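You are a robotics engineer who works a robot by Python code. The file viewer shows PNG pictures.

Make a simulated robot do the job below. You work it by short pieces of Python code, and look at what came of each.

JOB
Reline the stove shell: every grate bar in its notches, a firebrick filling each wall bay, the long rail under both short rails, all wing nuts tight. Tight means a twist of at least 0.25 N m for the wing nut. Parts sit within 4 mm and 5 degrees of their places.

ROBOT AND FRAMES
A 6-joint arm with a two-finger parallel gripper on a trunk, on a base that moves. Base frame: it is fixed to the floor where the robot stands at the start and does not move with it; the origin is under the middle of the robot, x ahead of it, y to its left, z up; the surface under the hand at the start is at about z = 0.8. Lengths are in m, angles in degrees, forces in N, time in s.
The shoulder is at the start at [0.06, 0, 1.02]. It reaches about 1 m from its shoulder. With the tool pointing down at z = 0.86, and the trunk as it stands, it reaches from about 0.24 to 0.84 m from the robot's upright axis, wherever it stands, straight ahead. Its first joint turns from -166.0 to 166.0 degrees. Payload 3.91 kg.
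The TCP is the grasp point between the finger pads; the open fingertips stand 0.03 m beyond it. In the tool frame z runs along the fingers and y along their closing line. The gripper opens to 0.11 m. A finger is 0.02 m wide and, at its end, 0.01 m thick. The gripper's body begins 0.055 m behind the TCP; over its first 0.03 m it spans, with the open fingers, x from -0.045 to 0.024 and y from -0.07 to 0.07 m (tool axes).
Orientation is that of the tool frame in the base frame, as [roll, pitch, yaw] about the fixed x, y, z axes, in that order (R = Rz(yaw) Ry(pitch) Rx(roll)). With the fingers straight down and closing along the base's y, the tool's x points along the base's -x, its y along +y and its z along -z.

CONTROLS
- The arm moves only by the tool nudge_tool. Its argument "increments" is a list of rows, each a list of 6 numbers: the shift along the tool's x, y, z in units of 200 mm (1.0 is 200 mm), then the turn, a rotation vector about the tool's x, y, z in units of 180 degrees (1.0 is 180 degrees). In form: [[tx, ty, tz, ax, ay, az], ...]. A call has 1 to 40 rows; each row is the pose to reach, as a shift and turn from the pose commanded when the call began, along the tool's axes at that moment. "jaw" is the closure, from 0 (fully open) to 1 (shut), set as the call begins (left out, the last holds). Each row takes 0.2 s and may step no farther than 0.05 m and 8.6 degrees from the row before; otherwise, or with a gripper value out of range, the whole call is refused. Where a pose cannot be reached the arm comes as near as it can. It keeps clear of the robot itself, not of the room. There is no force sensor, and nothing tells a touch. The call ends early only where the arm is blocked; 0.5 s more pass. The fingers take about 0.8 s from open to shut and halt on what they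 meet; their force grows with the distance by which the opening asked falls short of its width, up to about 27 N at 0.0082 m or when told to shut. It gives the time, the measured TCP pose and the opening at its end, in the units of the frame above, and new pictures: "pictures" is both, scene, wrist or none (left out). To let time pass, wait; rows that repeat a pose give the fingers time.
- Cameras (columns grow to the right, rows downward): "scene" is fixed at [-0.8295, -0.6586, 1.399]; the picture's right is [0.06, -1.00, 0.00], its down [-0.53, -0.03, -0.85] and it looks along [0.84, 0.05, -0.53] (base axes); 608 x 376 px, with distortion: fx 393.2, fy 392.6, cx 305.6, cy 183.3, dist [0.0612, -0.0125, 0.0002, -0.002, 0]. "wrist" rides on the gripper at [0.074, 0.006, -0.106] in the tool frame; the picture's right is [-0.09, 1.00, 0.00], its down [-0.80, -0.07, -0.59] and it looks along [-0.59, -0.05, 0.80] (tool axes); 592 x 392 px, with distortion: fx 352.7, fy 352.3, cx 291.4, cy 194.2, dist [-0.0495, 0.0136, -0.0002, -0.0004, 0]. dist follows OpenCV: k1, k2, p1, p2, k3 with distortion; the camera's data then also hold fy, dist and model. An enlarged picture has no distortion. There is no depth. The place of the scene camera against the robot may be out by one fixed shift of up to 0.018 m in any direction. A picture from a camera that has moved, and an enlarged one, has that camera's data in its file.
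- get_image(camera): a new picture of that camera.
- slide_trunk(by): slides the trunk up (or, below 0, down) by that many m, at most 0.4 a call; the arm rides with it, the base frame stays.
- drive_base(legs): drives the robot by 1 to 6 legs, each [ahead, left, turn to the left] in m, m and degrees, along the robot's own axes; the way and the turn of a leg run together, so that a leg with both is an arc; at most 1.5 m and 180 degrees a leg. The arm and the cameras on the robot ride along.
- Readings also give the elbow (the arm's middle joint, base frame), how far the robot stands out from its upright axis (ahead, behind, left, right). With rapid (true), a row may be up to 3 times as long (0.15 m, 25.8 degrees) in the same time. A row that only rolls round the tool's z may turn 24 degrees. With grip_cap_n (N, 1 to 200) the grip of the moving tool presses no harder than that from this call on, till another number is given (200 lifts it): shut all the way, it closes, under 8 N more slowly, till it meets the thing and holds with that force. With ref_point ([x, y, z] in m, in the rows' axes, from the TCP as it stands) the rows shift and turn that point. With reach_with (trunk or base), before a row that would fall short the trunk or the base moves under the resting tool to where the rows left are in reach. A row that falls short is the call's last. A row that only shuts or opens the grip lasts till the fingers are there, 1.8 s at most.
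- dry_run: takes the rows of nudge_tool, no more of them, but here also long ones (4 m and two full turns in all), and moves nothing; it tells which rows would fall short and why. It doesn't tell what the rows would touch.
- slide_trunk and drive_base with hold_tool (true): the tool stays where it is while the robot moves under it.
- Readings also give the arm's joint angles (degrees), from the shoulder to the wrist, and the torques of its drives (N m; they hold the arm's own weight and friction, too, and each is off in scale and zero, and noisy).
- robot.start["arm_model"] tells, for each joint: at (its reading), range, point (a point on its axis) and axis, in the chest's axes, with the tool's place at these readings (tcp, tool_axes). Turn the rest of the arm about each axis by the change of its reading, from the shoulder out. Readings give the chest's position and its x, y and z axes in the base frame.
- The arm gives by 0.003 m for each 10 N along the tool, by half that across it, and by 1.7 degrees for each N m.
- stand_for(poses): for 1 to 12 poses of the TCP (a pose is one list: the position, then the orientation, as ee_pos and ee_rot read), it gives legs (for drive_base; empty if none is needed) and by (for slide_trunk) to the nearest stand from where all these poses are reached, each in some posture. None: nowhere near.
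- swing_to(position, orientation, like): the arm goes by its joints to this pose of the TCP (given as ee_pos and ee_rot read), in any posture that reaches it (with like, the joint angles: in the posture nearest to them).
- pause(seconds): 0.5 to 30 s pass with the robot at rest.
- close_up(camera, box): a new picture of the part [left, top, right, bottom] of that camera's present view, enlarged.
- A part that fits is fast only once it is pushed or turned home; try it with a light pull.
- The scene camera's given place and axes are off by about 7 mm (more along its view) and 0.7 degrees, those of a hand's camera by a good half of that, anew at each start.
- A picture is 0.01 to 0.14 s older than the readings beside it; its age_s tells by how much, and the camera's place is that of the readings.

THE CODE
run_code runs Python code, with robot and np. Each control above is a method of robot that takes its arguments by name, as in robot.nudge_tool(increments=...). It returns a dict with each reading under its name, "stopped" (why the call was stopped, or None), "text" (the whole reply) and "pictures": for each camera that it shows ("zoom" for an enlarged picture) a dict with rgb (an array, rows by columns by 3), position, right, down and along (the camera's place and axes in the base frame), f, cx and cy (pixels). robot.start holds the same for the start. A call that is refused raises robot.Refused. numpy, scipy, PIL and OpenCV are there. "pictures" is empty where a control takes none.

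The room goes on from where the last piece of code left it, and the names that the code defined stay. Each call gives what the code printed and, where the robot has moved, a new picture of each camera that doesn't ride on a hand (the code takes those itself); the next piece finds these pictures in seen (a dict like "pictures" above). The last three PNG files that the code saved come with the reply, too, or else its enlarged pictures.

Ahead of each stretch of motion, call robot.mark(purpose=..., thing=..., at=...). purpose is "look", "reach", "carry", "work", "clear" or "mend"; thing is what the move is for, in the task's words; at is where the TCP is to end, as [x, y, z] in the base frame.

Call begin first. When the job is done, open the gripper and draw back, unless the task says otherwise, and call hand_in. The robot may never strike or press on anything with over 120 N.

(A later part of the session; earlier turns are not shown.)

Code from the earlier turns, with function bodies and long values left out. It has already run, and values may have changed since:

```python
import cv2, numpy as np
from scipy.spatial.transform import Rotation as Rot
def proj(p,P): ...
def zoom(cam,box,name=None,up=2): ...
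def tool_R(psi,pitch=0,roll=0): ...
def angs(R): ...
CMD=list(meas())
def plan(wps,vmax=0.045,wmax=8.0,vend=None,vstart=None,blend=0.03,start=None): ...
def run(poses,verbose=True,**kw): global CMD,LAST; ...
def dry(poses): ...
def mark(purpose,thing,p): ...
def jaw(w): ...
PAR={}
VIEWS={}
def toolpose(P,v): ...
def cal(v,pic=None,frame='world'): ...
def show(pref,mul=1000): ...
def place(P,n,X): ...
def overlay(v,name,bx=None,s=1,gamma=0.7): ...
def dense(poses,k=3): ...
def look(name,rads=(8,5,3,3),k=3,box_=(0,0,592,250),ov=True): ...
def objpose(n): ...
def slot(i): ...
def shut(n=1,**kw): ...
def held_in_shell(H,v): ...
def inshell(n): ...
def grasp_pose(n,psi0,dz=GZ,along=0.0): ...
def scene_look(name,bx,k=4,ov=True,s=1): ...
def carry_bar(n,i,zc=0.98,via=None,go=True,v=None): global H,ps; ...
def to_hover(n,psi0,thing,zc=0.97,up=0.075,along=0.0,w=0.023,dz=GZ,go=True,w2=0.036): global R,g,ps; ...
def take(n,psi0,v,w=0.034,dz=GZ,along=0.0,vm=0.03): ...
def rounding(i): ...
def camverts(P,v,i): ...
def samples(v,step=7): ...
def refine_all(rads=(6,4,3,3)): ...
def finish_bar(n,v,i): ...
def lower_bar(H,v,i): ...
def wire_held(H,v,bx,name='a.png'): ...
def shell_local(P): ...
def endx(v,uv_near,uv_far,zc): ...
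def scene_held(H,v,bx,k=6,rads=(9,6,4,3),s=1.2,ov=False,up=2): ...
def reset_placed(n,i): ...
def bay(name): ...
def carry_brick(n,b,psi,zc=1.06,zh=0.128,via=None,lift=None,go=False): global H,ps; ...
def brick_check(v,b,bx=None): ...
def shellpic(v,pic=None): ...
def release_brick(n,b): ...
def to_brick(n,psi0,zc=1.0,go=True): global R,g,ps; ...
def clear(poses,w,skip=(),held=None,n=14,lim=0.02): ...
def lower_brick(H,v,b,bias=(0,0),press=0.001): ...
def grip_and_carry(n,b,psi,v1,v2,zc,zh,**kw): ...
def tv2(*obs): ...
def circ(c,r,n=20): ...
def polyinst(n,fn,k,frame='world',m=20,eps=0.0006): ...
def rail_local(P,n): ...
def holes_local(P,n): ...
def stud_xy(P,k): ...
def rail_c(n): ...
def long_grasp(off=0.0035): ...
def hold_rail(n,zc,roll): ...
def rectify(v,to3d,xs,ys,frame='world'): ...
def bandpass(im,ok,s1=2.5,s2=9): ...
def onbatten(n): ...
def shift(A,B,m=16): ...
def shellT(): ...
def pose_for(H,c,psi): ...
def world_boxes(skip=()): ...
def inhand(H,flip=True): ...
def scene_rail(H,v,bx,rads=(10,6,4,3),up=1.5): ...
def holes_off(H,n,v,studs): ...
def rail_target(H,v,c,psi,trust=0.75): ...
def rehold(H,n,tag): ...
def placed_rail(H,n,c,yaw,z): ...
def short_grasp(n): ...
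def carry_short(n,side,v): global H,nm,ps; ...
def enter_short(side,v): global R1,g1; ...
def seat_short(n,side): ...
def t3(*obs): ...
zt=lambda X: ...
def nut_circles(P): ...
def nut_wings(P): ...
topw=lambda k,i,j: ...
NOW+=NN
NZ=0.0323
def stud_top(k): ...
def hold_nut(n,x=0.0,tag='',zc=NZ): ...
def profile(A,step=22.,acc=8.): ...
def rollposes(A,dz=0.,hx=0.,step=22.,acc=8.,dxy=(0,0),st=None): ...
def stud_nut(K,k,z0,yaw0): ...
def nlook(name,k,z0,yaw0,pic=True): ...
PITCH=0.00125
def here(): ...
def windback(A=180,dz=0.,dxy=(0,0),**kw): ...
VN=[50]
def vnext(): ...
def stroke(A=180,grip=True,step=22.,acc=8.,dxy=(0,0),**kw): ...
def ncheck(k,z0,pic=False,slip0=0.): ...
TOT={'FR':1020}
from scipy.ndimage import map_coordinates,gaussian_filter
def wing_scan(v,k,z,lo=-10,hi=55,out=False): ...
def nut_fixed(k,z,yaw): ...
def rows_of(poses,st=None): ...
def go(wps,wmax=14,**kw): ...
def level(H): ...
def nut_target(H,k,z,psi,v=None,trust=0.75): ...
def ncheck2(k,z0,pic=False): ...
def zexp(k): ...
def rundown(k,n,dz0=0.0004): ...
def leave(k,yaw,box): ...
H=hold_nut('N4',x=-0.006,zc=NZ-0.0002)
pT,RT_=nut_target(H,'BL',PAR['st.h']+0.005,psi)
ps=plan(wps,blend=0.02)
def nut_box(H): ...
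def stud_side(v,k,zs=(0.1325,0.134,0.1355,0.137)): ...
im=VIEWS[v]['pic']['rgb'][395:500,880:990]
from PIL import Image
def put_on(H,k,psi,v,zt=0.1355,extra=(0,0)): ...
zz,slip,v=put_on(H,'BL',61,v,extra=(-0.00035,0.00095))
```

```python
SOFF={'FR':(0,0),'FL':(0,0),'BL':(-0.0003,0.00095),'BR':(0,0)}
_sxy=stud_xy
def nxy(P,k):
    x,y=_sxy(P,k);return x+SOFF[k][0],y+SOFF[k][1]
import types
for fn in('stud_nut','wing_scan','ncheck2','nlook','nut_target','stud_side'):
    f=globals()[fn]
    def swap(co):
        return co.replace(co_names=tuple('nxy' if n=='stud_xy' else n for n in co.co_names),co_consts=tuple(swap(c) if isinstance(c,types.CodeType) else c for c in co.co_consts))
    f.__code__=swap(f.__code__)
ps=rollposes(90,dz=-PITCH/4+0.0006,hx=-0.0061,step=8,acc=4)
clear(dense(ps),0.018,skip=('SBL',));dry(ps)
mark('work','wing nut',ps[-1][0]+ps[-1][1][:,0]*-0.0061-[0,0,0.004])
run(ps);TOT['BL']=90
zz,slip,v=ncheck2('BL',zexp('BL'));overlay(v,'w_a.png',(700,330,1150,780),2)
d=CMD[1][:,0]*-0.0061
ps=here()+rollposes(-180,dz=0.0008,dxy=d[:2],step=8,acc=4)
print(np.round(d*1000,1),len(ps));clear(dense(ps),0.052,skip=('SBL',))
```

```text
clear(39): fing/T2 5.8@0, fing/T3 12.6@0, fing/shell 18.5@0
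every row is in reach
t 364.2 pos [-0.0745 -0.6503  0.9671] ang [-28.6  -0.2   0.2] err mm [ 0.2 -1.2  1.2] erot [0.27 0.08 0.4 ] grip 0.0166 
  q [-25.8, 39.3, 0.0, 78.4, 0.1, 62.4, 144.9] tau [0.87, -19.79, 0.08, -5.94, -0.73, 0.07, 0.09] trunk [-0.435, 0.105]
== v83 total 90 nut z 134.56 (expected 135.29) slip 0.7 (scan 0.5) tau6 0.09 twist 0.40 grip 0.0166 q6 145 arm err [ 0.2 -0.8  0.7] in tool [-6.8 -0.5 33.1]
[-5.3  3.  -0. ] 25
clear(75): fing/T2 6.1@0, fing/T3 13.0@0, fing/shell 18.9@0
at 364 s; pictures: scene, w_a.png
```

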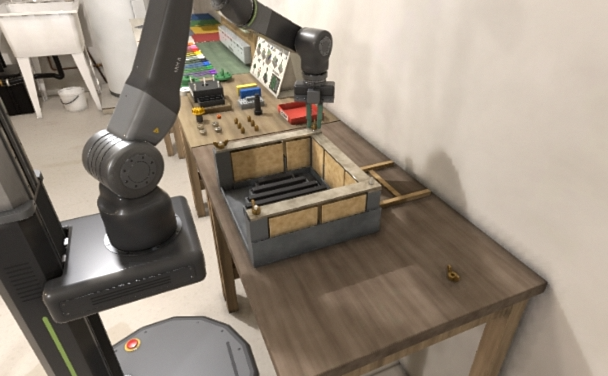

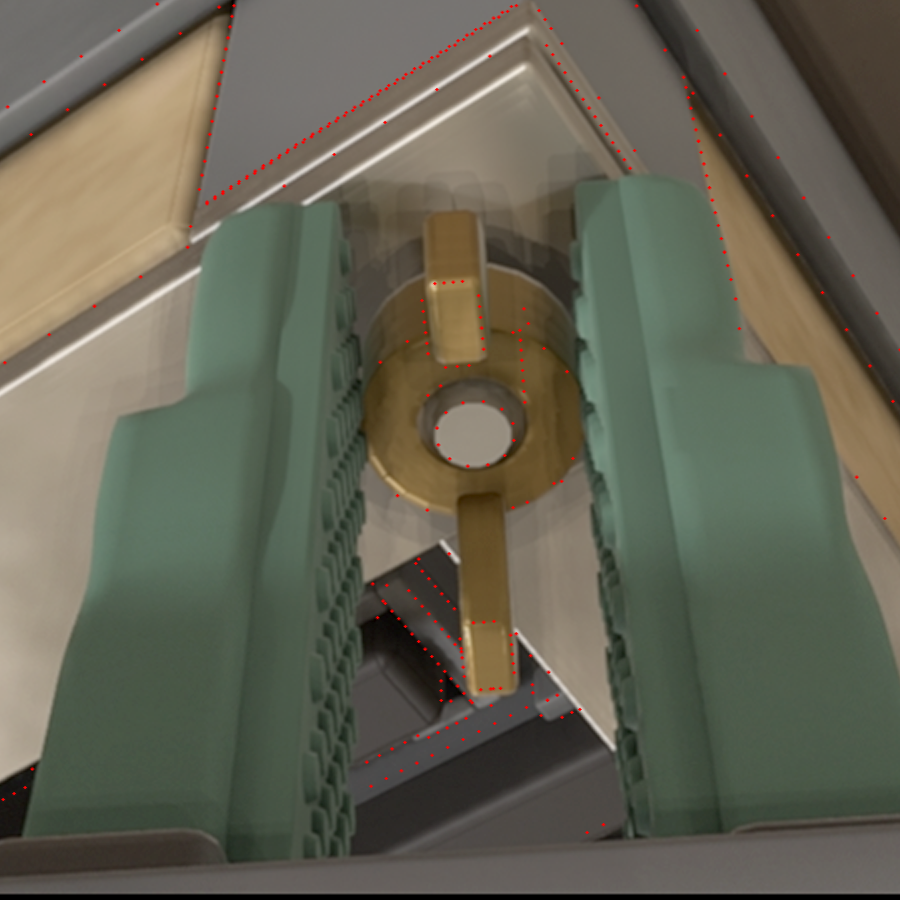

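```python
d=CMD[1][:,0]*-0.0063
def recentre(step,acc):
    p0,R0=CMD[0].copy(),CMD[1].copy();out=here()
    for a in profile(-180,step,acc):
        out.append((p0+np.array([d[0],d[1],0.0011])*min(1,a/-150),R0@Rot.from_euler('z',a,degrees=True).as_matrix()))
    return out
try: run(recentre(22,8),jaw=jaw(0.056))
except robot.Refused as e:
    print('refused',e);run(recentre(8,4),jaw=jaw(0.056))
zz,slip,v=ncheck2('BL',zexp('BL'),pic=True)
```

```text
t 367.5 pos [-0.0803 -0.6472  0.9682] ang [151.2   0.1  -0.2] err mm [-0.1 -1.1  1.2] erot [ 0.22 -0.01  0.2 ] grip 0.0557 
  q [-25.4, 38.6, 0.0, 79.6, 0.0, 61.9, -35.4] tau [-0.11, -21.62, 0.24, -6.7, -0.91, -0.05, 0.01] trunk [-0.435, 0.105]
== v84 total 90 nut z 135.41 (expected 135.29) slip -0.4 (scan -1.0) tau6 0.01 twist 0.20 grip 0.0557 q6 -35 arm err [-0.1 -0.1  0.1] in tool [-0.   0.1 32.8]
at 367 s; pictures: scene, w_v84.png
```

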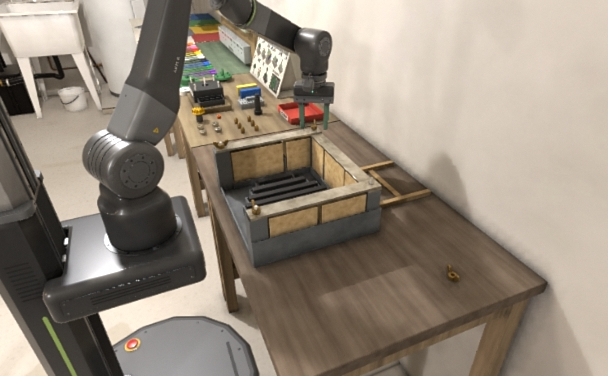

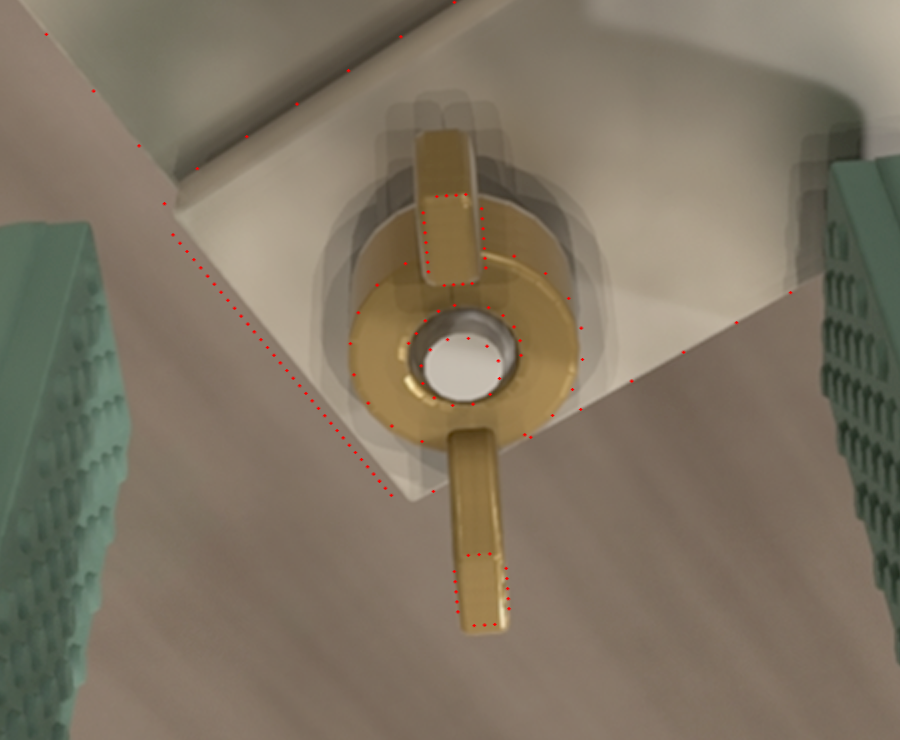

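```python
stroke(180,verbose=False);TOT['BL']+=180
zz,slip,v=ncheck2('BL',zexp('BL'))
ok=abs(slip)<6 and rundown('BL',6,dz0=0.0007)
if ok:
    windback(180,verbose=False);stroke(120);TOT['BL']+=120
    zz,slip,v=ncheck2('BL',zexp('BL'),pic=True)
else: overlay('v%d'%VN[0],'w_a.png',(700,330,1150,700),2)
```

```text
== v85 total 270 nut z 134.13 (expected 134.66) slip 0.2 (scan 0.5) tau6 -0.04 twist -0.10 grip 0.0167 q6 145 arm err [ 0.3 -0.7  0.6] in tool [-0.8 -0.4 33.9]
== v86 total 450 nut z 133.79 (expected 134.04) slip -0.5 (scan -0.5) tau6 -0.04 twist -0.20 grip 0.0170 q6 145 arm err [ 0.1 -0.1 -0.1] in tool [-0.3  0.  33.7]
== v87 total 630 nut z 132.92 (expected 133.41) slip -0.5 (scan -0.5) tau6 0.08 twist 0.10 grip 0.0170 q6 145 arm err [ 0.  -0.5  0.4] in tool [-0.4 -0.4 34.4]
== v88 total 810 nut z 132.37 (expected 132.79) slip -0.4 (scan -0.5) tau6 0.03 twist -0.10 grip 0.0172 q6 145 arm err [ 0.1 -0.1  0.1] in tool [-0.2  0.  34.1]
== v89 total 990 nut z 131.64 (expected 132.16) slip -0.3 (scan -0.5) tau6 -0.02 twist -0.20 grip 0.0169 q6 145 arm err [ 0.5 -0.8  0.6] in tool [-0.9 -0.3 34.6]
== v90 total 1170 nut z 131.24 (expected 131.54) slip -0.6 (scan -0.5) tau6 0.12 twist 0.10 grip 0.0169 q6 145 arm err [ 0.6 -0.3 -0.6] in tool [-0.7  0.1 33.2]
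== v91 total 1350 nut z 130.55 (expected 130.91) slip -0.8 (scan -1.0) tau6 0.10 twist -0.00 grip 0.0171 q6 145 arm err [ 0.6 -0.3 -0. ] in tool [-0.8  0.1 33.9]
t 414.8 pos [-0.0794 -0.6473  0.9639] ang [31.3  0.   0.2] err mm [ 0.8 -1.2  0.9] erot [0.17 0.1  0.3 ] grip 0.0162 
  q [-25.4, 39.0, 0.0, 79.7, 0.0, 61.4, 84.5] tau [0.52, -21.27, -0.07, -6.49, -0.62, 0.19, 0.21] trunk [-0.435, 0.105]
== v92 total 1470 nut z 130.70 (expected 130.50) slip 22.1 (scan 22.5) tau6 0.21 twist 0.30 grip 0.0162 q6 84 arm err [-0.  -0.8  0.9] in tool [ 0.4 -0.5 34.2]
at 415 s; pictures: scene, w_v92.png
```

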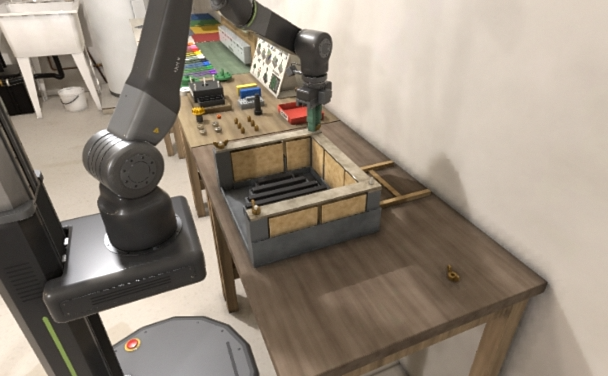

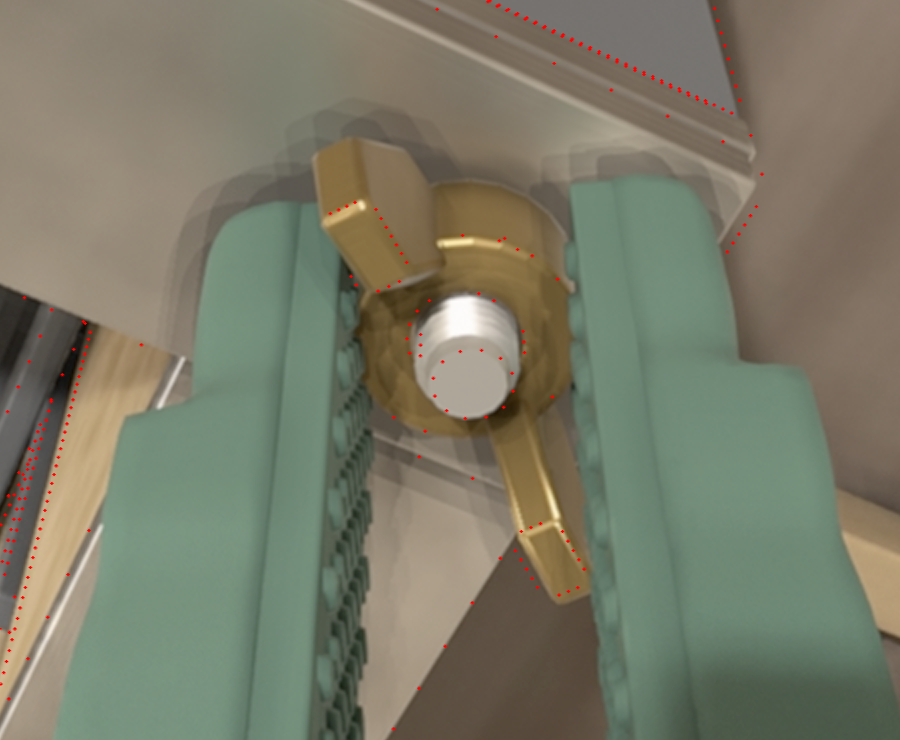

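```python
run(rollposes(29,step=8,acc=4),jaw=1.0);TOT['BL']+=29
zz,slip,v=ncheck2('BL',zexp('BL'),pic=True)
yawBL=np.degrees(PAR['K'+v[1:]+'.yaw']+PAR['sh.yaw']);print(yawBL)
nut_fixed('BL',0.1304,yawBL)
print(objpose('N3'))
for psi0 in(0,180):
    pG,RG=grasp_pose('N3',psi0,NZ);print(pG,angs(RG));clear([(pG+[0,0,h],RG) for h in(0,.05,.1)],0.028,skip=('N3','N3w'))
```

```text
t 416.2 pos [-0.0789 -0.6471  0.9639] ang [ 2.7  0.  -0. ] err mm [ 1.2 -1.   0.9] erot [-0.  -0.   0.7] grip 0.0162 
  q [-25.4, 38.9, 0.0, 79.9, 0.0, 61.2, 113.1] tau [1.2, -22.38, -0.21, -5.53, -0.62, 0.56, 0.45] trunk [-0.435, 0.105]
== v93 total 1499 nut z 130.33 (expected 130.40) slip 29.5 (scan 30.0) tau6 0.45 twist 0.70 grip 0.0162 q6 113 arm err [-0.  -0.8  0. ] in tool [-0.1 -0.7 33.7]
31.50781222405114
(array([-0.6155, -0.7293,  0.7991]), np.float64(-8.684372245639272))
[-0.6155 -0.7293  0.8314] [-8.6844  0.      0.    ]
clear(3): fing/table 2.8@0
[-0.6155 -0.7293  0.8314] [171.3156   0.       0.    ]
clear(3): fing/table 2.8@0
at 416 s; pictures: scene, w_v93.png
```

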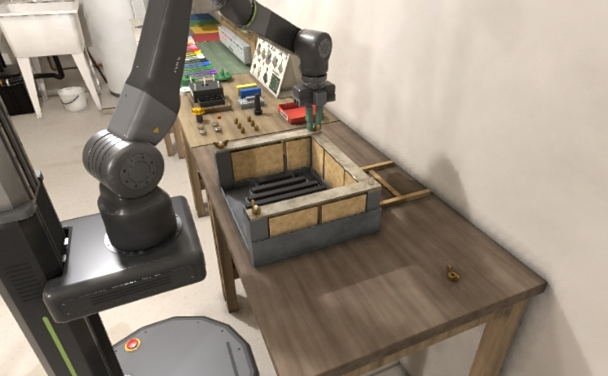

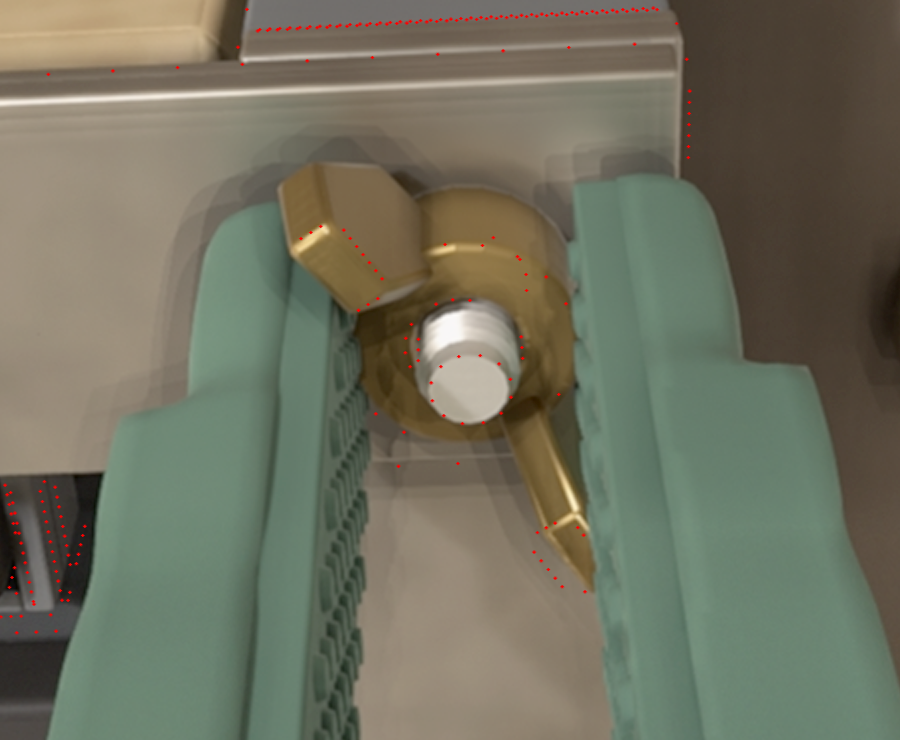

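```python
pG,RG=grasp_pose('N3',180,NZ)
st=[CMD[0]+[0,0,0.03],CMD[1]]
wps=[(np.array([-0.20,-0.66,1.01]),tool_R(42)),(np.array([-0.47,-0.70,1.0]),tool_R(120)),(np.array([pG[0]+0.005,pG[1],0.94]),tool_R(165)),(pG+[0,0,0.05],RG,0.025)]
ps=plan(wps,start=st)
c=clear(dense(ps)[2:],0.028);print(len(ps))
print(robot.dry_run(increments=rows_of([tuple(st)]+ps))['text'])
if c>0.006:
    leave('BL',yawBL+1.5,None)
    mark('reach','wing nut',pG)
    run(ps)
    v=vnext();look(v,ov=False);overlay(v,'w_b.png',(500,100,1300,700),1.5);show('N3');print(objpose('N3'))
```

```text
clear(73): fing/FBLw 15.2@0, fing/SBL 18.6@0
25
every row is in reach
t 417.8 pos [-0.0795 -0.6465  0.995 ] ang [ 2.1 -0.1  0.1] err mm [ 0.6 -0.5  2. ] erot [0.1 0.1 0.1] grip 0.0285 
  q [-25.5, 36.6, 0.0, 78.1, 0.0, 65.3, 113.8] tau [0.08, -20.76, 0.14, -7.34, -0.83, -0.01, 0.01] trunk [-0.435, 0.105]
v94.x=-0.02(0.12) v94.rx=0.07(0.05) v94.y=0.12(0.14) v94.ry=-0.09(0.05) v94.z=0.48(0.29) v94.rz=-0.08(0.03)
K94.z=130.64(0.61) K94.yaw=33.57(1.01) K94.dx=-0.00(0.19) K94.dy=-0.06(0.15)
nut in tool mm [-0.18  0.37 63.87] nut yaw (table) 34.0 tool [1.92 0.09 0.07]
t 423.8 pos [-0.6164 -0.7314  0.8821] ang [171.6   0.   -0.1] err mm [-0.9 -2.1  0.7] erot [ 0.1  -0.01  0.28] grip 0.0285 
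  q [27.0, 63.5, 0.0, 46.2, -0.1, 70.3, -108.2] tau [0.15, -30.46, -0.33, -7.65, -0.97, -0.06, 0.05] trunk [-0.435, 0.105]
v95.x=0.38(0.36) v95.rx=-0.03(0.14) v95.y=-0.46(0.29) v95.ry=-0.02(0.15) v95.z=0.21(0.55) v95.rz=-0.00(0.15)
N3.x=-615.50(0.23) N3.y=-729.06(0.22) N3.yaw=-8.68(0.49)
(array([-0.6155, -0.7291,  0.7991]), np.float64(-8.681885233670673))
at 424 s; pictures: scene, w_a.png, w_b.png
```

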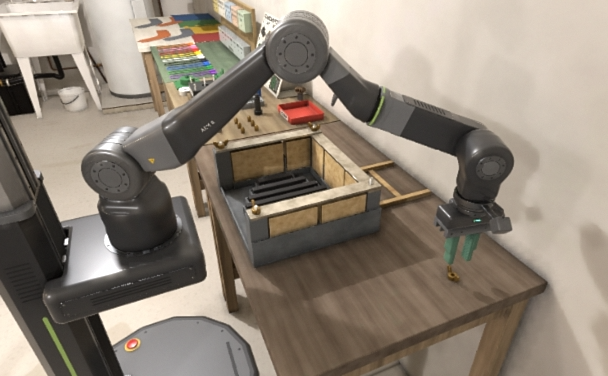

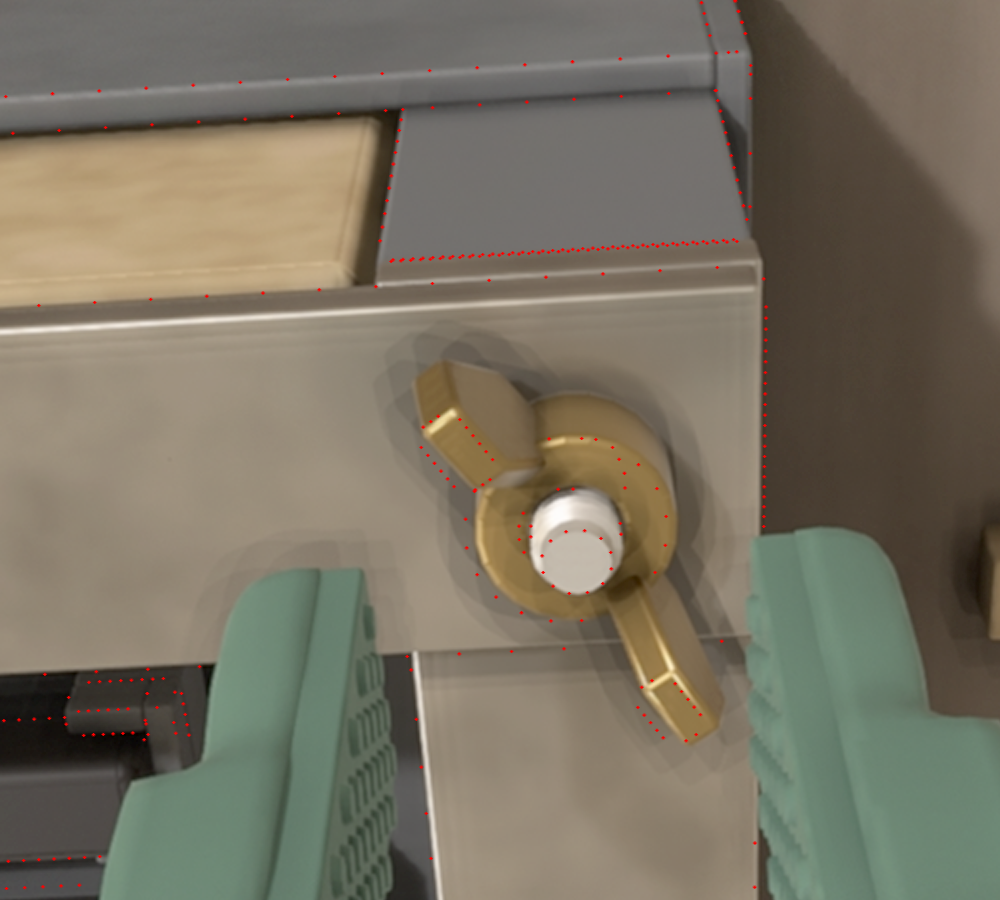

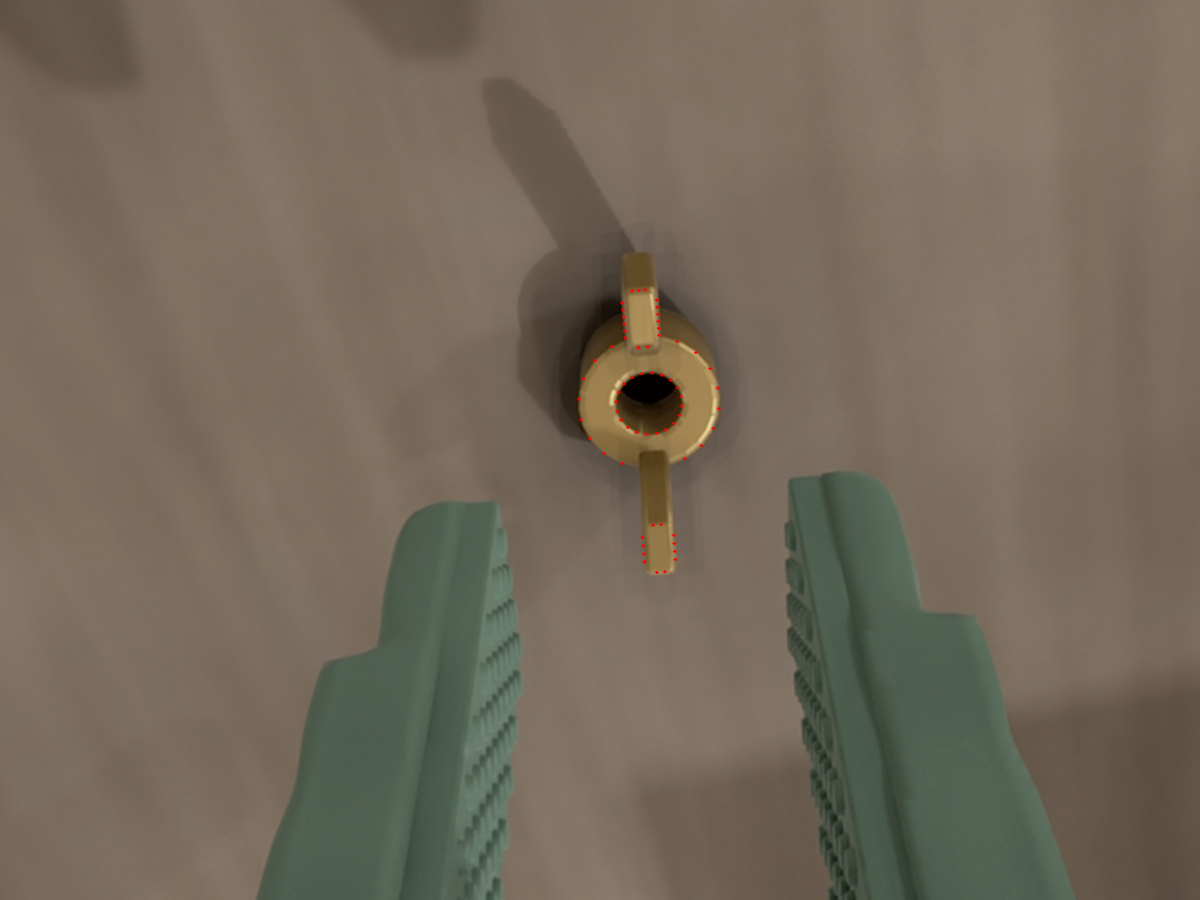

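```python
pG,RG=grasp_pose('N3',180,NZ)
pG=pG+[-0.0003,0.0006,0]
run(plan([(pG,RG,0.02)]))
shut()
H=hold_nut('N3');level(H)
v=vnext();look(v,ov=False);overlay(v,'w_a.png',(700,330,1150,700),2);show(H)
p0=CMD[0].copy();psi=235
SOFF['BR']=(0,0.0005)
pT,RT_=nut_target(H,'BR',PAR['st.h']+0.005,psi)
print(pT,angs(RT_))
wps=[(p0+[0,0,0.03],CMD[1],0.03),(np.array([p0[0]+0.07,p0[1]+0.025,0.97]),tool_R(195)),(np.array([pT[0]-0.02,pT[1]-0.008,pT[2]+0.032]),tool_R(230)),(pT+[0,0,0.012],RT_,0.02),(pT,RT_,0.01)]
ps=plan(wps)
print(len(ps));clear(dense(ps),0.018,skip=('N3','N3w'),held=nut_box(H));dry(ps)
```

```text
t 425.1 pos [-0.6166 -0.7311  0.8316] ang [171.6   0.   -0.2] err mm [-0.8 -2.6  0.2] erot [ 0.2  -0.03  0.28] grip 0.0285 
  q [27.1, 67.1, 0.0, 47.4, -0.1, 65.5, -108.2] tau [-0.14, -30.77, 0.09, -7.08, -0.89, -0.09, 0.0] trunk [-0.435, 0.105]
t 425.8 pos [-0.6162 -0.7314  0.8314] ang [171.6   0.   -0.2] err mm [-0.4 -2.9 -0. ] erot [ 0.2  -0.03  0.28] grip 0.0167 
  q [27.0, 67.2, 0.0, 47.3, -0.1, 65.7, -108.2] tau [0.63, -30.86, 0.41, -6.92, -0.84, -0.02, 0.07] trunk [-0.435, 0.105]
v96.x=0.00(0.00) v96.rx=0.00(0.00) v96.y=0.00(0.00) v96.ry=0.00(0.00) v96.z=0.00(0.00) v96.rz=0.00(0.00)
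HN3.x=0.90(0.40) HN3.y=0.03(0.14) HN3.z=32.34(0.56) HN3.rx=0.00(0.11) HN3.ry=-0.01(0.11) HN3.rz=0.06(0.71)
[-0.401  -0.6483  0.9833] [-125.    0.    0.]
12
clear(36): held/SBR 3.0@35, held/table 5.7@0, fing/SBR 6.2@35, fing/table 8.0@0
every row is in reach
at 426 s; pictures: scene, w_a.png
```

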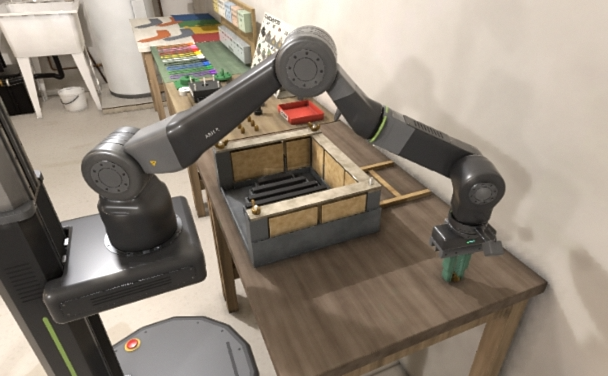

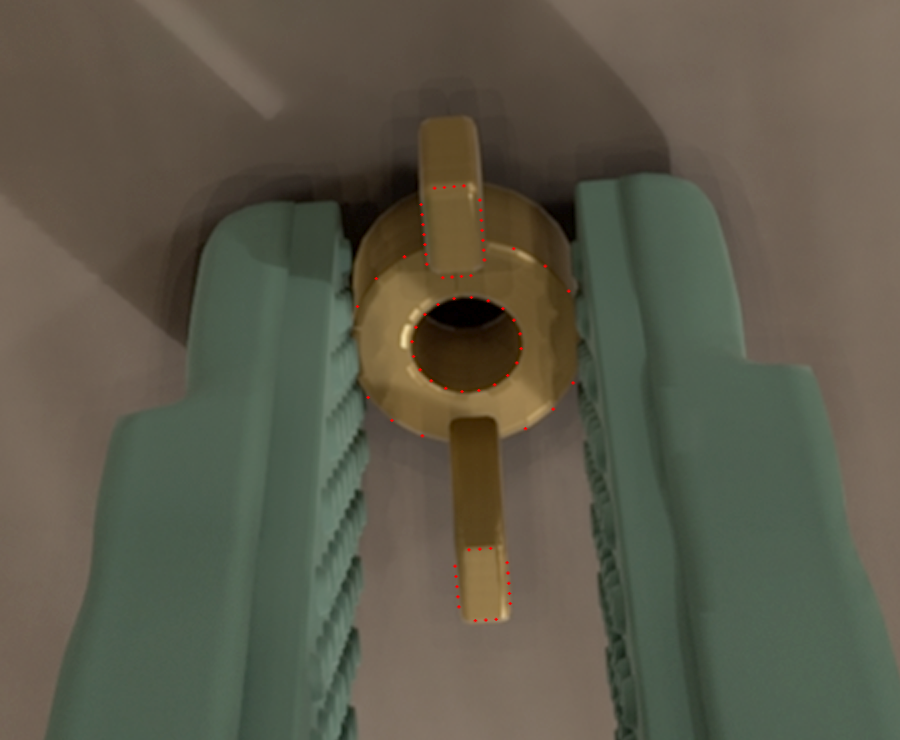

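```python
mark('carry','wing nut',pT-[0,0,0.016])
run(ps)
v=vnext();look(v)
print(held_in_shell(H,v),stud_xy(PAR,'BR'),PAR['st.h']);show(H)
overlay(v,'w_a.png',(860,370,1000,510),6)
z=zoom('scene',(351,155,391,195),'s_a.png')
stud_side(v,'BR')
```

```text
t 429.3 pos [-0.4018 -0.6486  0.9835] ang [-124.8   -0.1   -0.2] err mm [-0.8 -0.3  0.2] erot [0.2  0.11 0.2 ] grip 0.0167 
  q [10.0, 37.0, 0.0, 79.3, -0.2, 63.8, -154.6] tau [0.65, -21.13, 0.02, -7.17, -0.76, -0.11, 0.01] trunk [-0.435, 0.105]
v97.x=0.21(0.19) v97.rx=0.13(0.09) v97.y=-0.01(0.21) v97.ry=0.04(0.08) v97.z=-0.16(0.39) v97.rz=0.15(0.04)
(array([-0.1606, -0.1383,  0.1519]), array([-125.2631,   -0.1751,   -0.1458])) (np.float64(-0.16080786676416697), np.float64(-0.13879909140242577)) 0.14695375295657095
HN3.x=0.98(0.37) HN3.y=0.03(0.11) HN3.z=32.27(0.54) HN3.rx=0.00(0.11) HN3.ry=-0.01(0.11) HN3.rz=-0.03(0.52)
0.1325 -5.45 4.7
0.134 -5.05 4.4
0.1355 -4.65 3.7
0.137 -5.45 4.55
at 429 s; pictures: scene, w_v97.png, w_a.png, s_a.png
```

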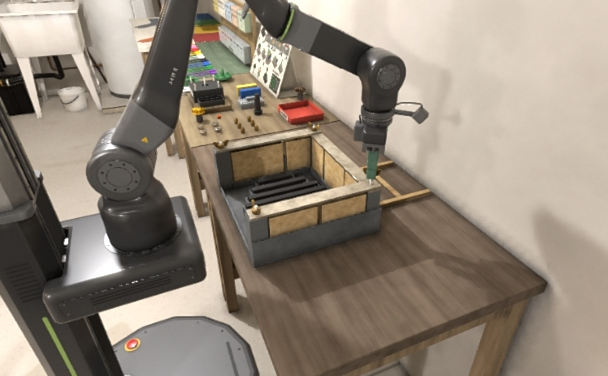

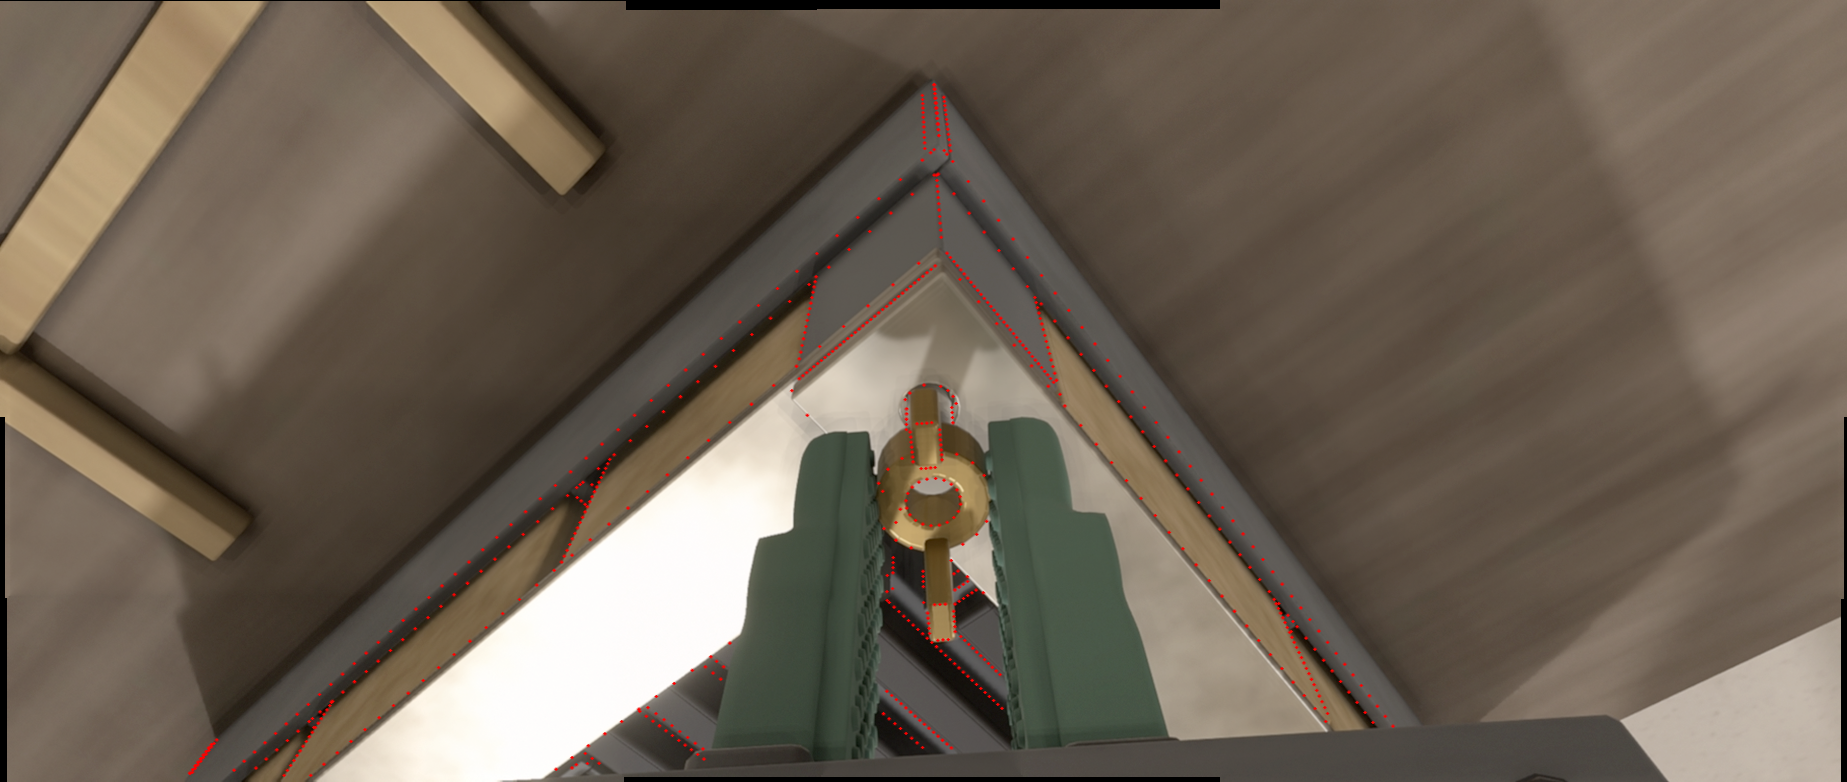

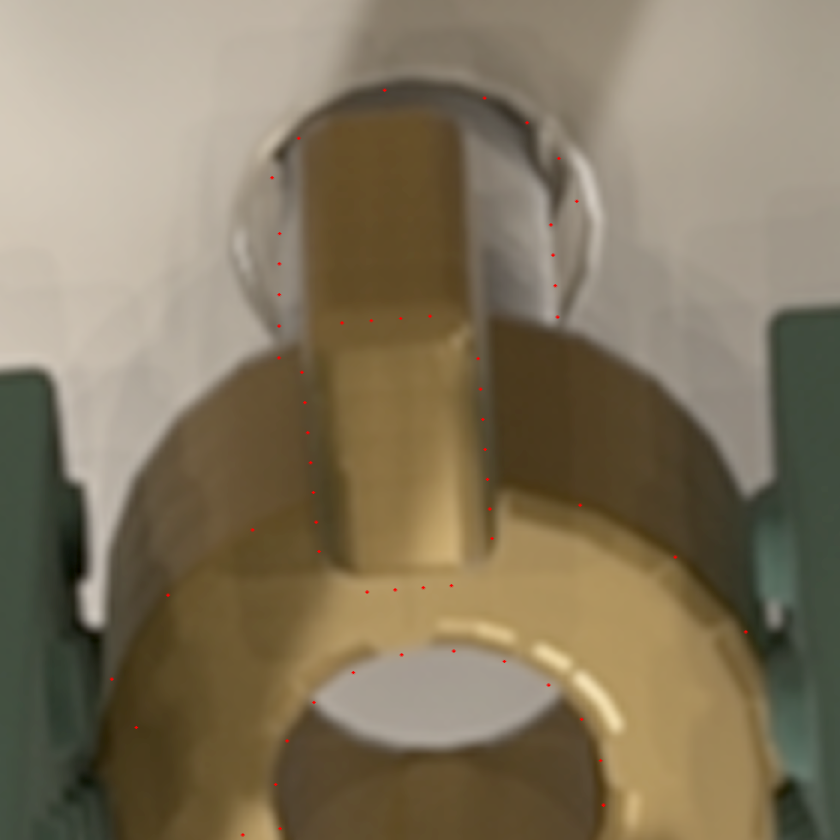

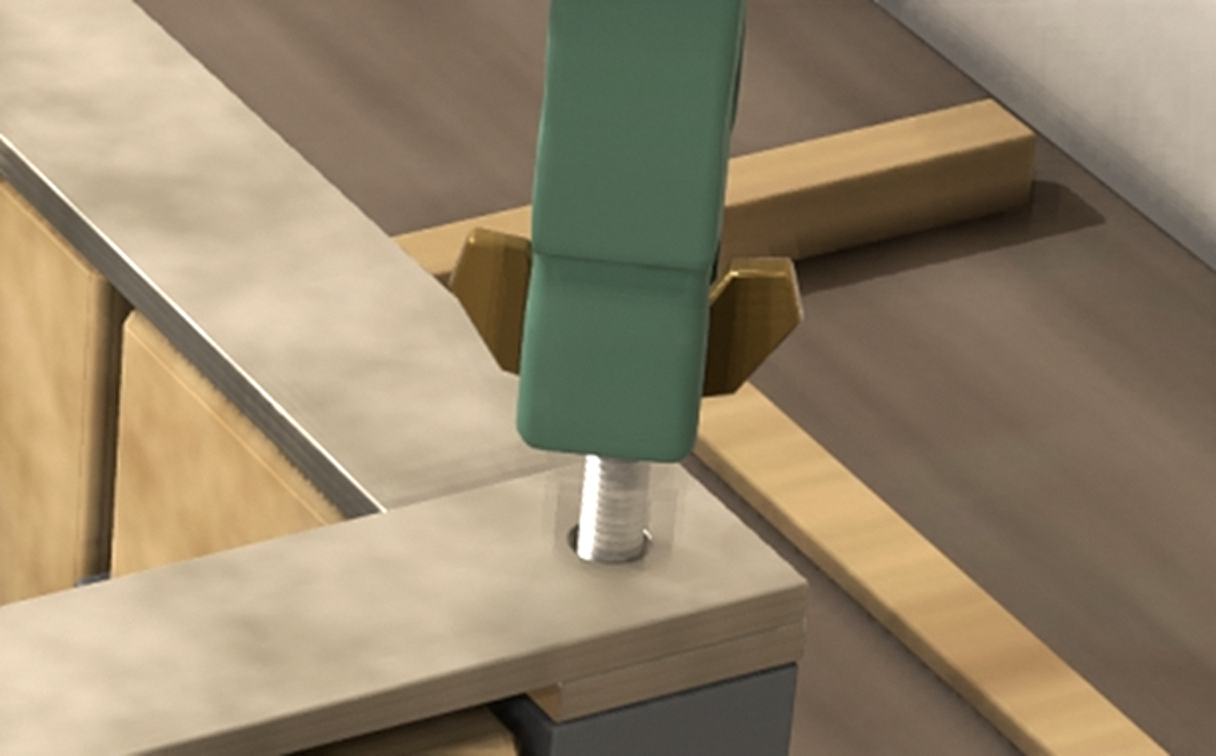

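```python
SOFF['BR']=(0,0.0003)
zz,slip,v=put_on(H,'BR',235,v,extra=(0.0002,0.0003))
z=zoom('scene',(351,160,391,200),'s_a.png')
```

```text
shift mm [  0.02   0.17 -16.37]
t 430.7 pos [-0.4012 -0.6503  0.9685] ang [-124.8    0.    -0.3] err mm [-0.2 -2.2  1.6] erot [0.17 0.25 0.2 ] grip 0.0167 
  q [10.0, 38.1, 0.0, 80.3, -0.2, 61.5, -154.6] tau [0.0, -19.52, 0.06, -5.06, -0.56, 0.86, 0.1] trunk [-0.435, 0.105]
== v98 total 0 nut z 135.17 (expected 135.70) slip 1.1 (scan 1.0) tau6 0.10 twist 0.20 grip 0.0167 q6 -155 arm err [-0.  -0.2  0.4] in tool [ 1.  -0.1 33.2]
at 431 s; pictures: scene, w_a.png, s_a.png
```

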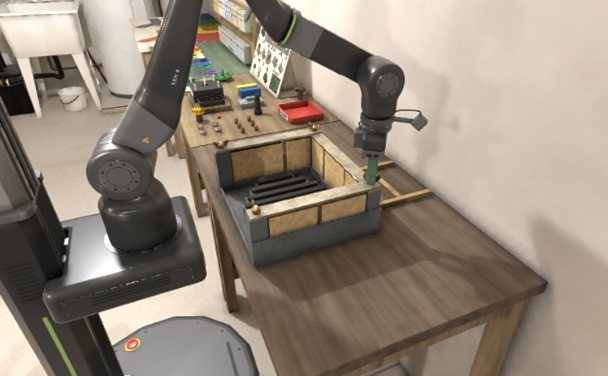

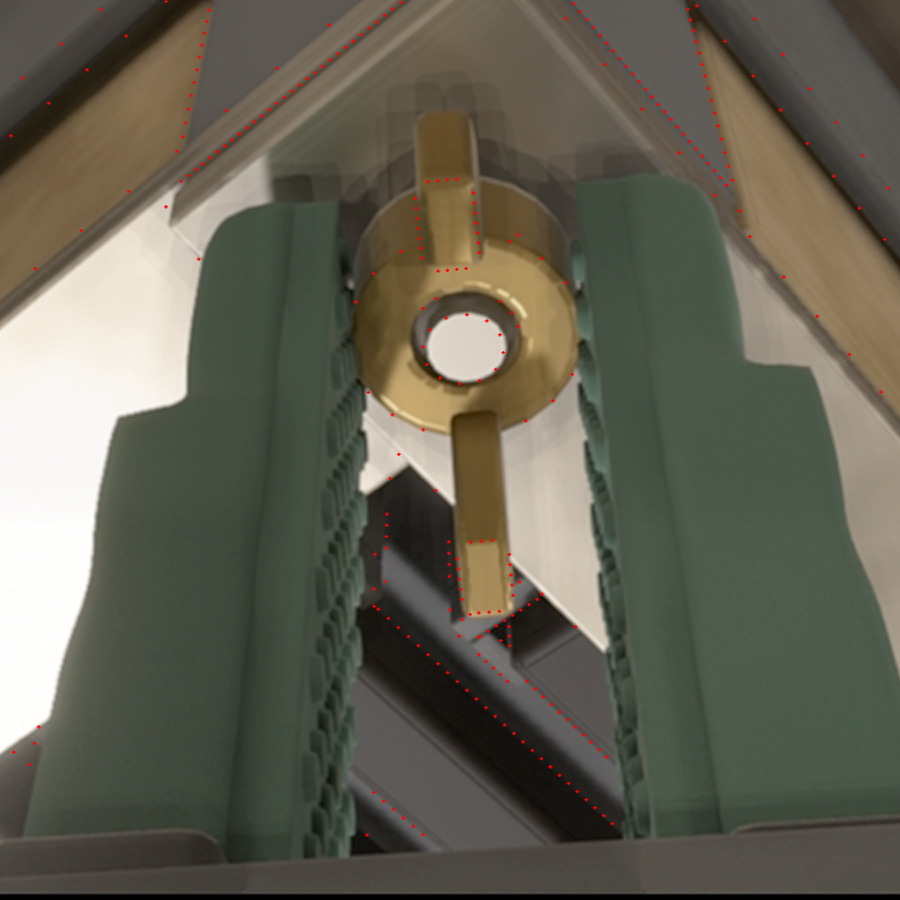

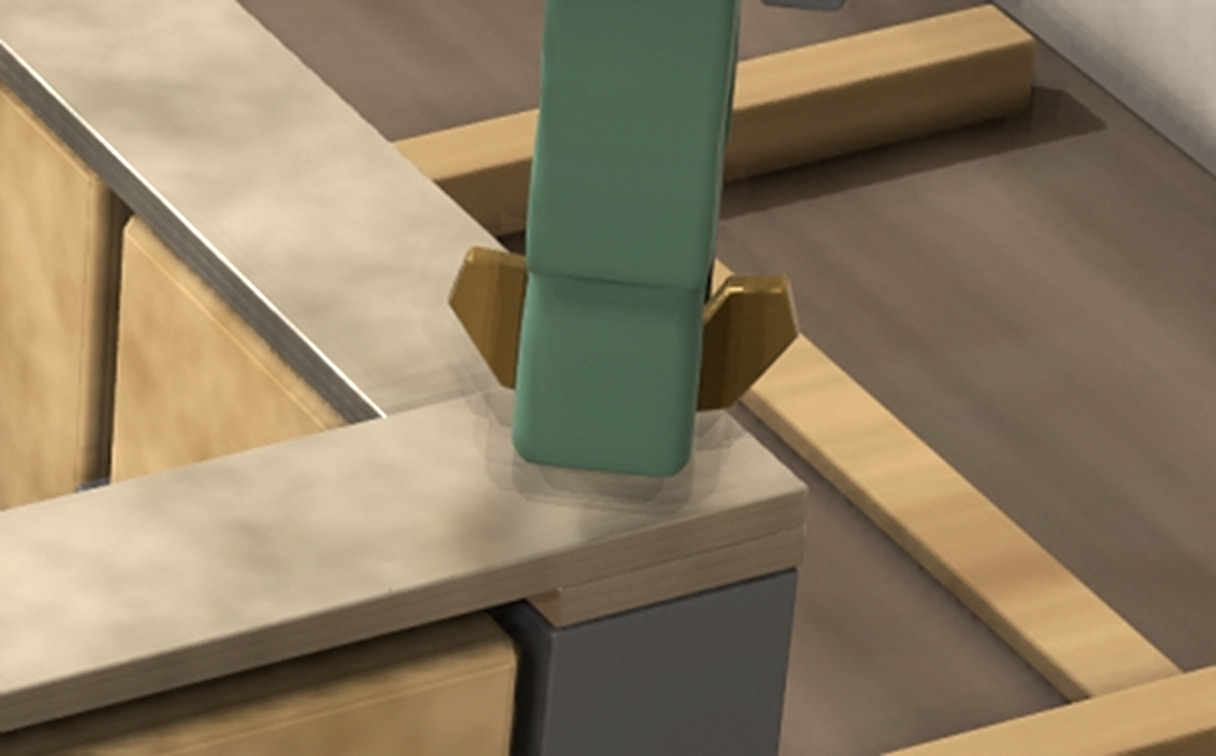

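```python
ps=rollposes(300,dz=-PITCH*300/360+0.0004,hx=0.0009,dxy=(0,-0.0002))
c=clear(dense(ps),0.052,skip=('SBR',));dry(ps)
mark('work','wing nut',ps[-1][0]-[0,0,0.004])
run(ps);TOT['BR']=300
zz,slip,v=ncheck2('BR',zexp('BR'))
ok=abs(slip)<6 and abs(zz-zexp('BR'))<0.0012
if ok:
    d=CMD[1][:,0]*0.0009
    windback(180,dz=0.0005,dxy=d[:2],verbose=False);stroke(180,verbose=False);TOT['BR']+=180
    zz,slip,v=ncheck2('BR',zexp('BR'))
    ok=abs(slip)<6 and rundown('BR',5,dz0=0)
if ok:
    windback(180,verbose=False);stroke(90);TOT['BR']+=90
    zz,slip,v=ncheck2('BR',zexp('BR'),pic=True)
else: overlay('v%d'%VN[0],'w_a.png',(700,330,1150,700),2)
```

```text
clear(48): fing/T1 6.9@45, fing/T3 13.0@47, fing/shell 19.1@42
every row is in reach
t 434.3 pos [-0.4021 -0.6501  0.9673] ang [-64.7  -0.1   0.2] err mm [-0.2 -1.8  1.1] erot [ 0.18 -0.14  0.3 ] grip 0.0167 
  q [10.2, 38.4, 0.0, 80.0, 0.1, 61.7, 144.9] tau [0.43, -21.52, 0.2, -6.67, -0.84, 0.13, 0.08] trunk [-0.435, 0.105]
== v99 total 300 nut z 134.53 (expected 134.56) slip 1.4 (scan 1.5) tau6 0.08 twist 0.30 grip 0.0167 q6 145 arm err [-0.2 -0.2  0.6] in tool [ 1.  -0.1 33.3]
== v100 total 480 nut z 133.74 (expected 133.93) slip 2.1 (scan 1.5) tau6 0.10 twist 0.20 grip 0.0166 q6 145 arm err [-0.2 -0.2  0.4] in tool [-0.  -0.2 33.8]
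== v101 total 660 nut z 133.23 (expected 133.31) slip 1.8 (scan 1.5) tau6 0.05 twist 0.10 grip 0.0170 q6 145 arm err [-0.2 -0.2  0.2] in tool [ 0.1 -0.1 33.5]
== v102 total 840 nut z 132.45 (expected 132.68) slip 2.0 (scan 1.5) tau6 0.01 twist 0.00 grip 0.0171 q6 145 arm err [-0.2 -0.2  0.4] in tool [ 0.  -0.2 33.8]
== v103 total 1020 nut z 131.98 (expected 132.06) slip -0.2 (scan 0.0) tau6 0.12 twist 0.30 grip 0.0170 q6 145 arm err [-0.4 -0.   0.6] in tool [ 0.2 -0.2 33.9]
== v104 total 1200 nut z 131.21 (expected 131.43) slip 2.2 (scan 2.0) tau6 -0.04 twist -0.20 grip 0.0172 q6 145 arm err [-0.2 -0.1  0.4] in tool [ 0.1 -0.1 33.9]
== v105 total 1380 nut z 130.79 (expected 130.81) slip 1.7 (scan 1.5) tau6 0.02 twist 0.20 grip 0.0167 q6 145 arm err [-0.2 -0.1  0.6] in tool [ 0.2 -0.1 33.8]
t 477.7 pos [-0.4023 -0.6513  0.9644] ang [25.4 -0.1  0. ] err mm [-0.8 -2.3  1.7] erot [-0.04  0.09  0.4 ] grip 0.0161 
  q [10.0, 38.6, 0.0, 80.4, -0.1, 60.9, 55.1] tau [0.26, -19.76, -0.05, -6.3, -0.45, 0.09, 0.17] trunk [-0.435, 0.105]
== v106 total 1470 nut z 130.85 (expected 130.50) slip 22.8 (scan 23.0) tau6 0.17 twist 0.40 grip 0.0161 q6 55 arm err [-0.1 -0.4  0.7] in tool [ 0.1 -0.2 33.6]
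at 478 s; pictures: scene, w_v106.png
```

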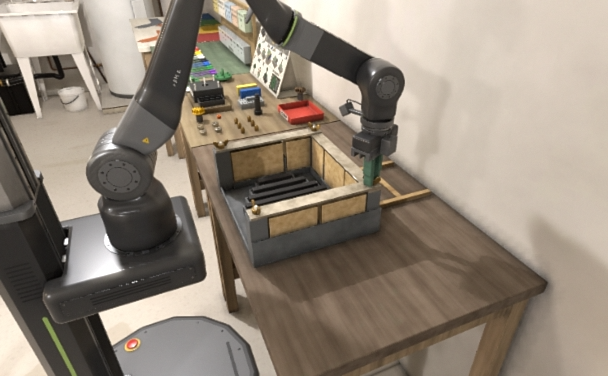

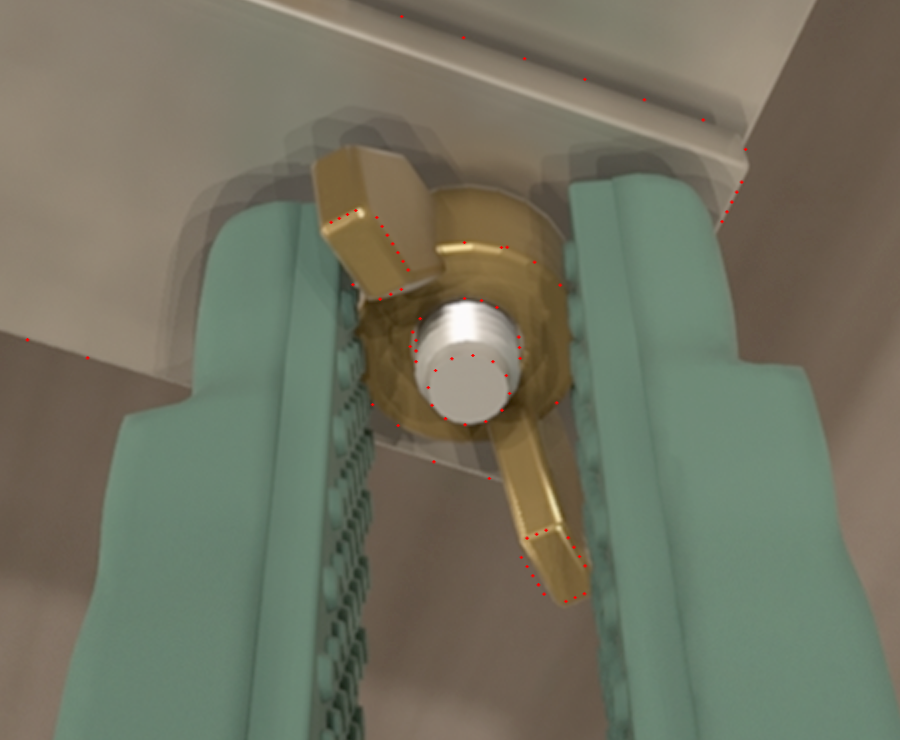

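```python
run(rollposes(29,step=8,acc=4),jaw=1.0);TOT['BR']+=29
zz,slip,v=ncheck2('BR',zexp('BR'),pic=True)
yawBR=np.degrees(PAR['K'+v[1:]+'.yaw']+PAR['sh.yaw']);print(yawBR)
nut_fixed('BR',0.1304,yawBR)
# the way out: up, and back toward the robot, from where the hand camera also sees the whole stove
p0=CMD[0].copy();psi0=angs(CMD[1])[0]
pE=np.array([-0.335,-0.505,1.17])
wps=[(p0+[0,0,0.04],tool_R(psi0),0.016),(pE,tool_R(psi0))]
ps=plan(wps,blend=0.015)
clear(dense(ps)[6:],0.04);dry(ps)
```

```text
t 479.1 pos [-0.4025 -0.6515  0.9643] ang [-3.4 -0.1 -0.1] err mm [-0.9 -2.4  1.6] erot [-0.09  0.11  0.6 ] grip 0.0163 
  q [10.0, 38.6, 0.0, 80.3, -0.1, 61.0, 83.7] tau [0.29, -21.06, -0.01, -6.9, -0.69, 0.15, 0.44] trunk [-0.435, 0.105]
== v107 total 1499 nut z 130.66 (expected 130.40) slip 32.3 (scan 32.0) tau6 0.44 twist 0.60 grip 0.0163 q6 84 arm err [-0.2 -0.   0.7] in tool [ 0.1  0.2 33.7]
28.370250188139284
clear(24): fing/FBRw 18.4@0
every row is in reach
at 479 s; pictures: scene, w_v107.png
```

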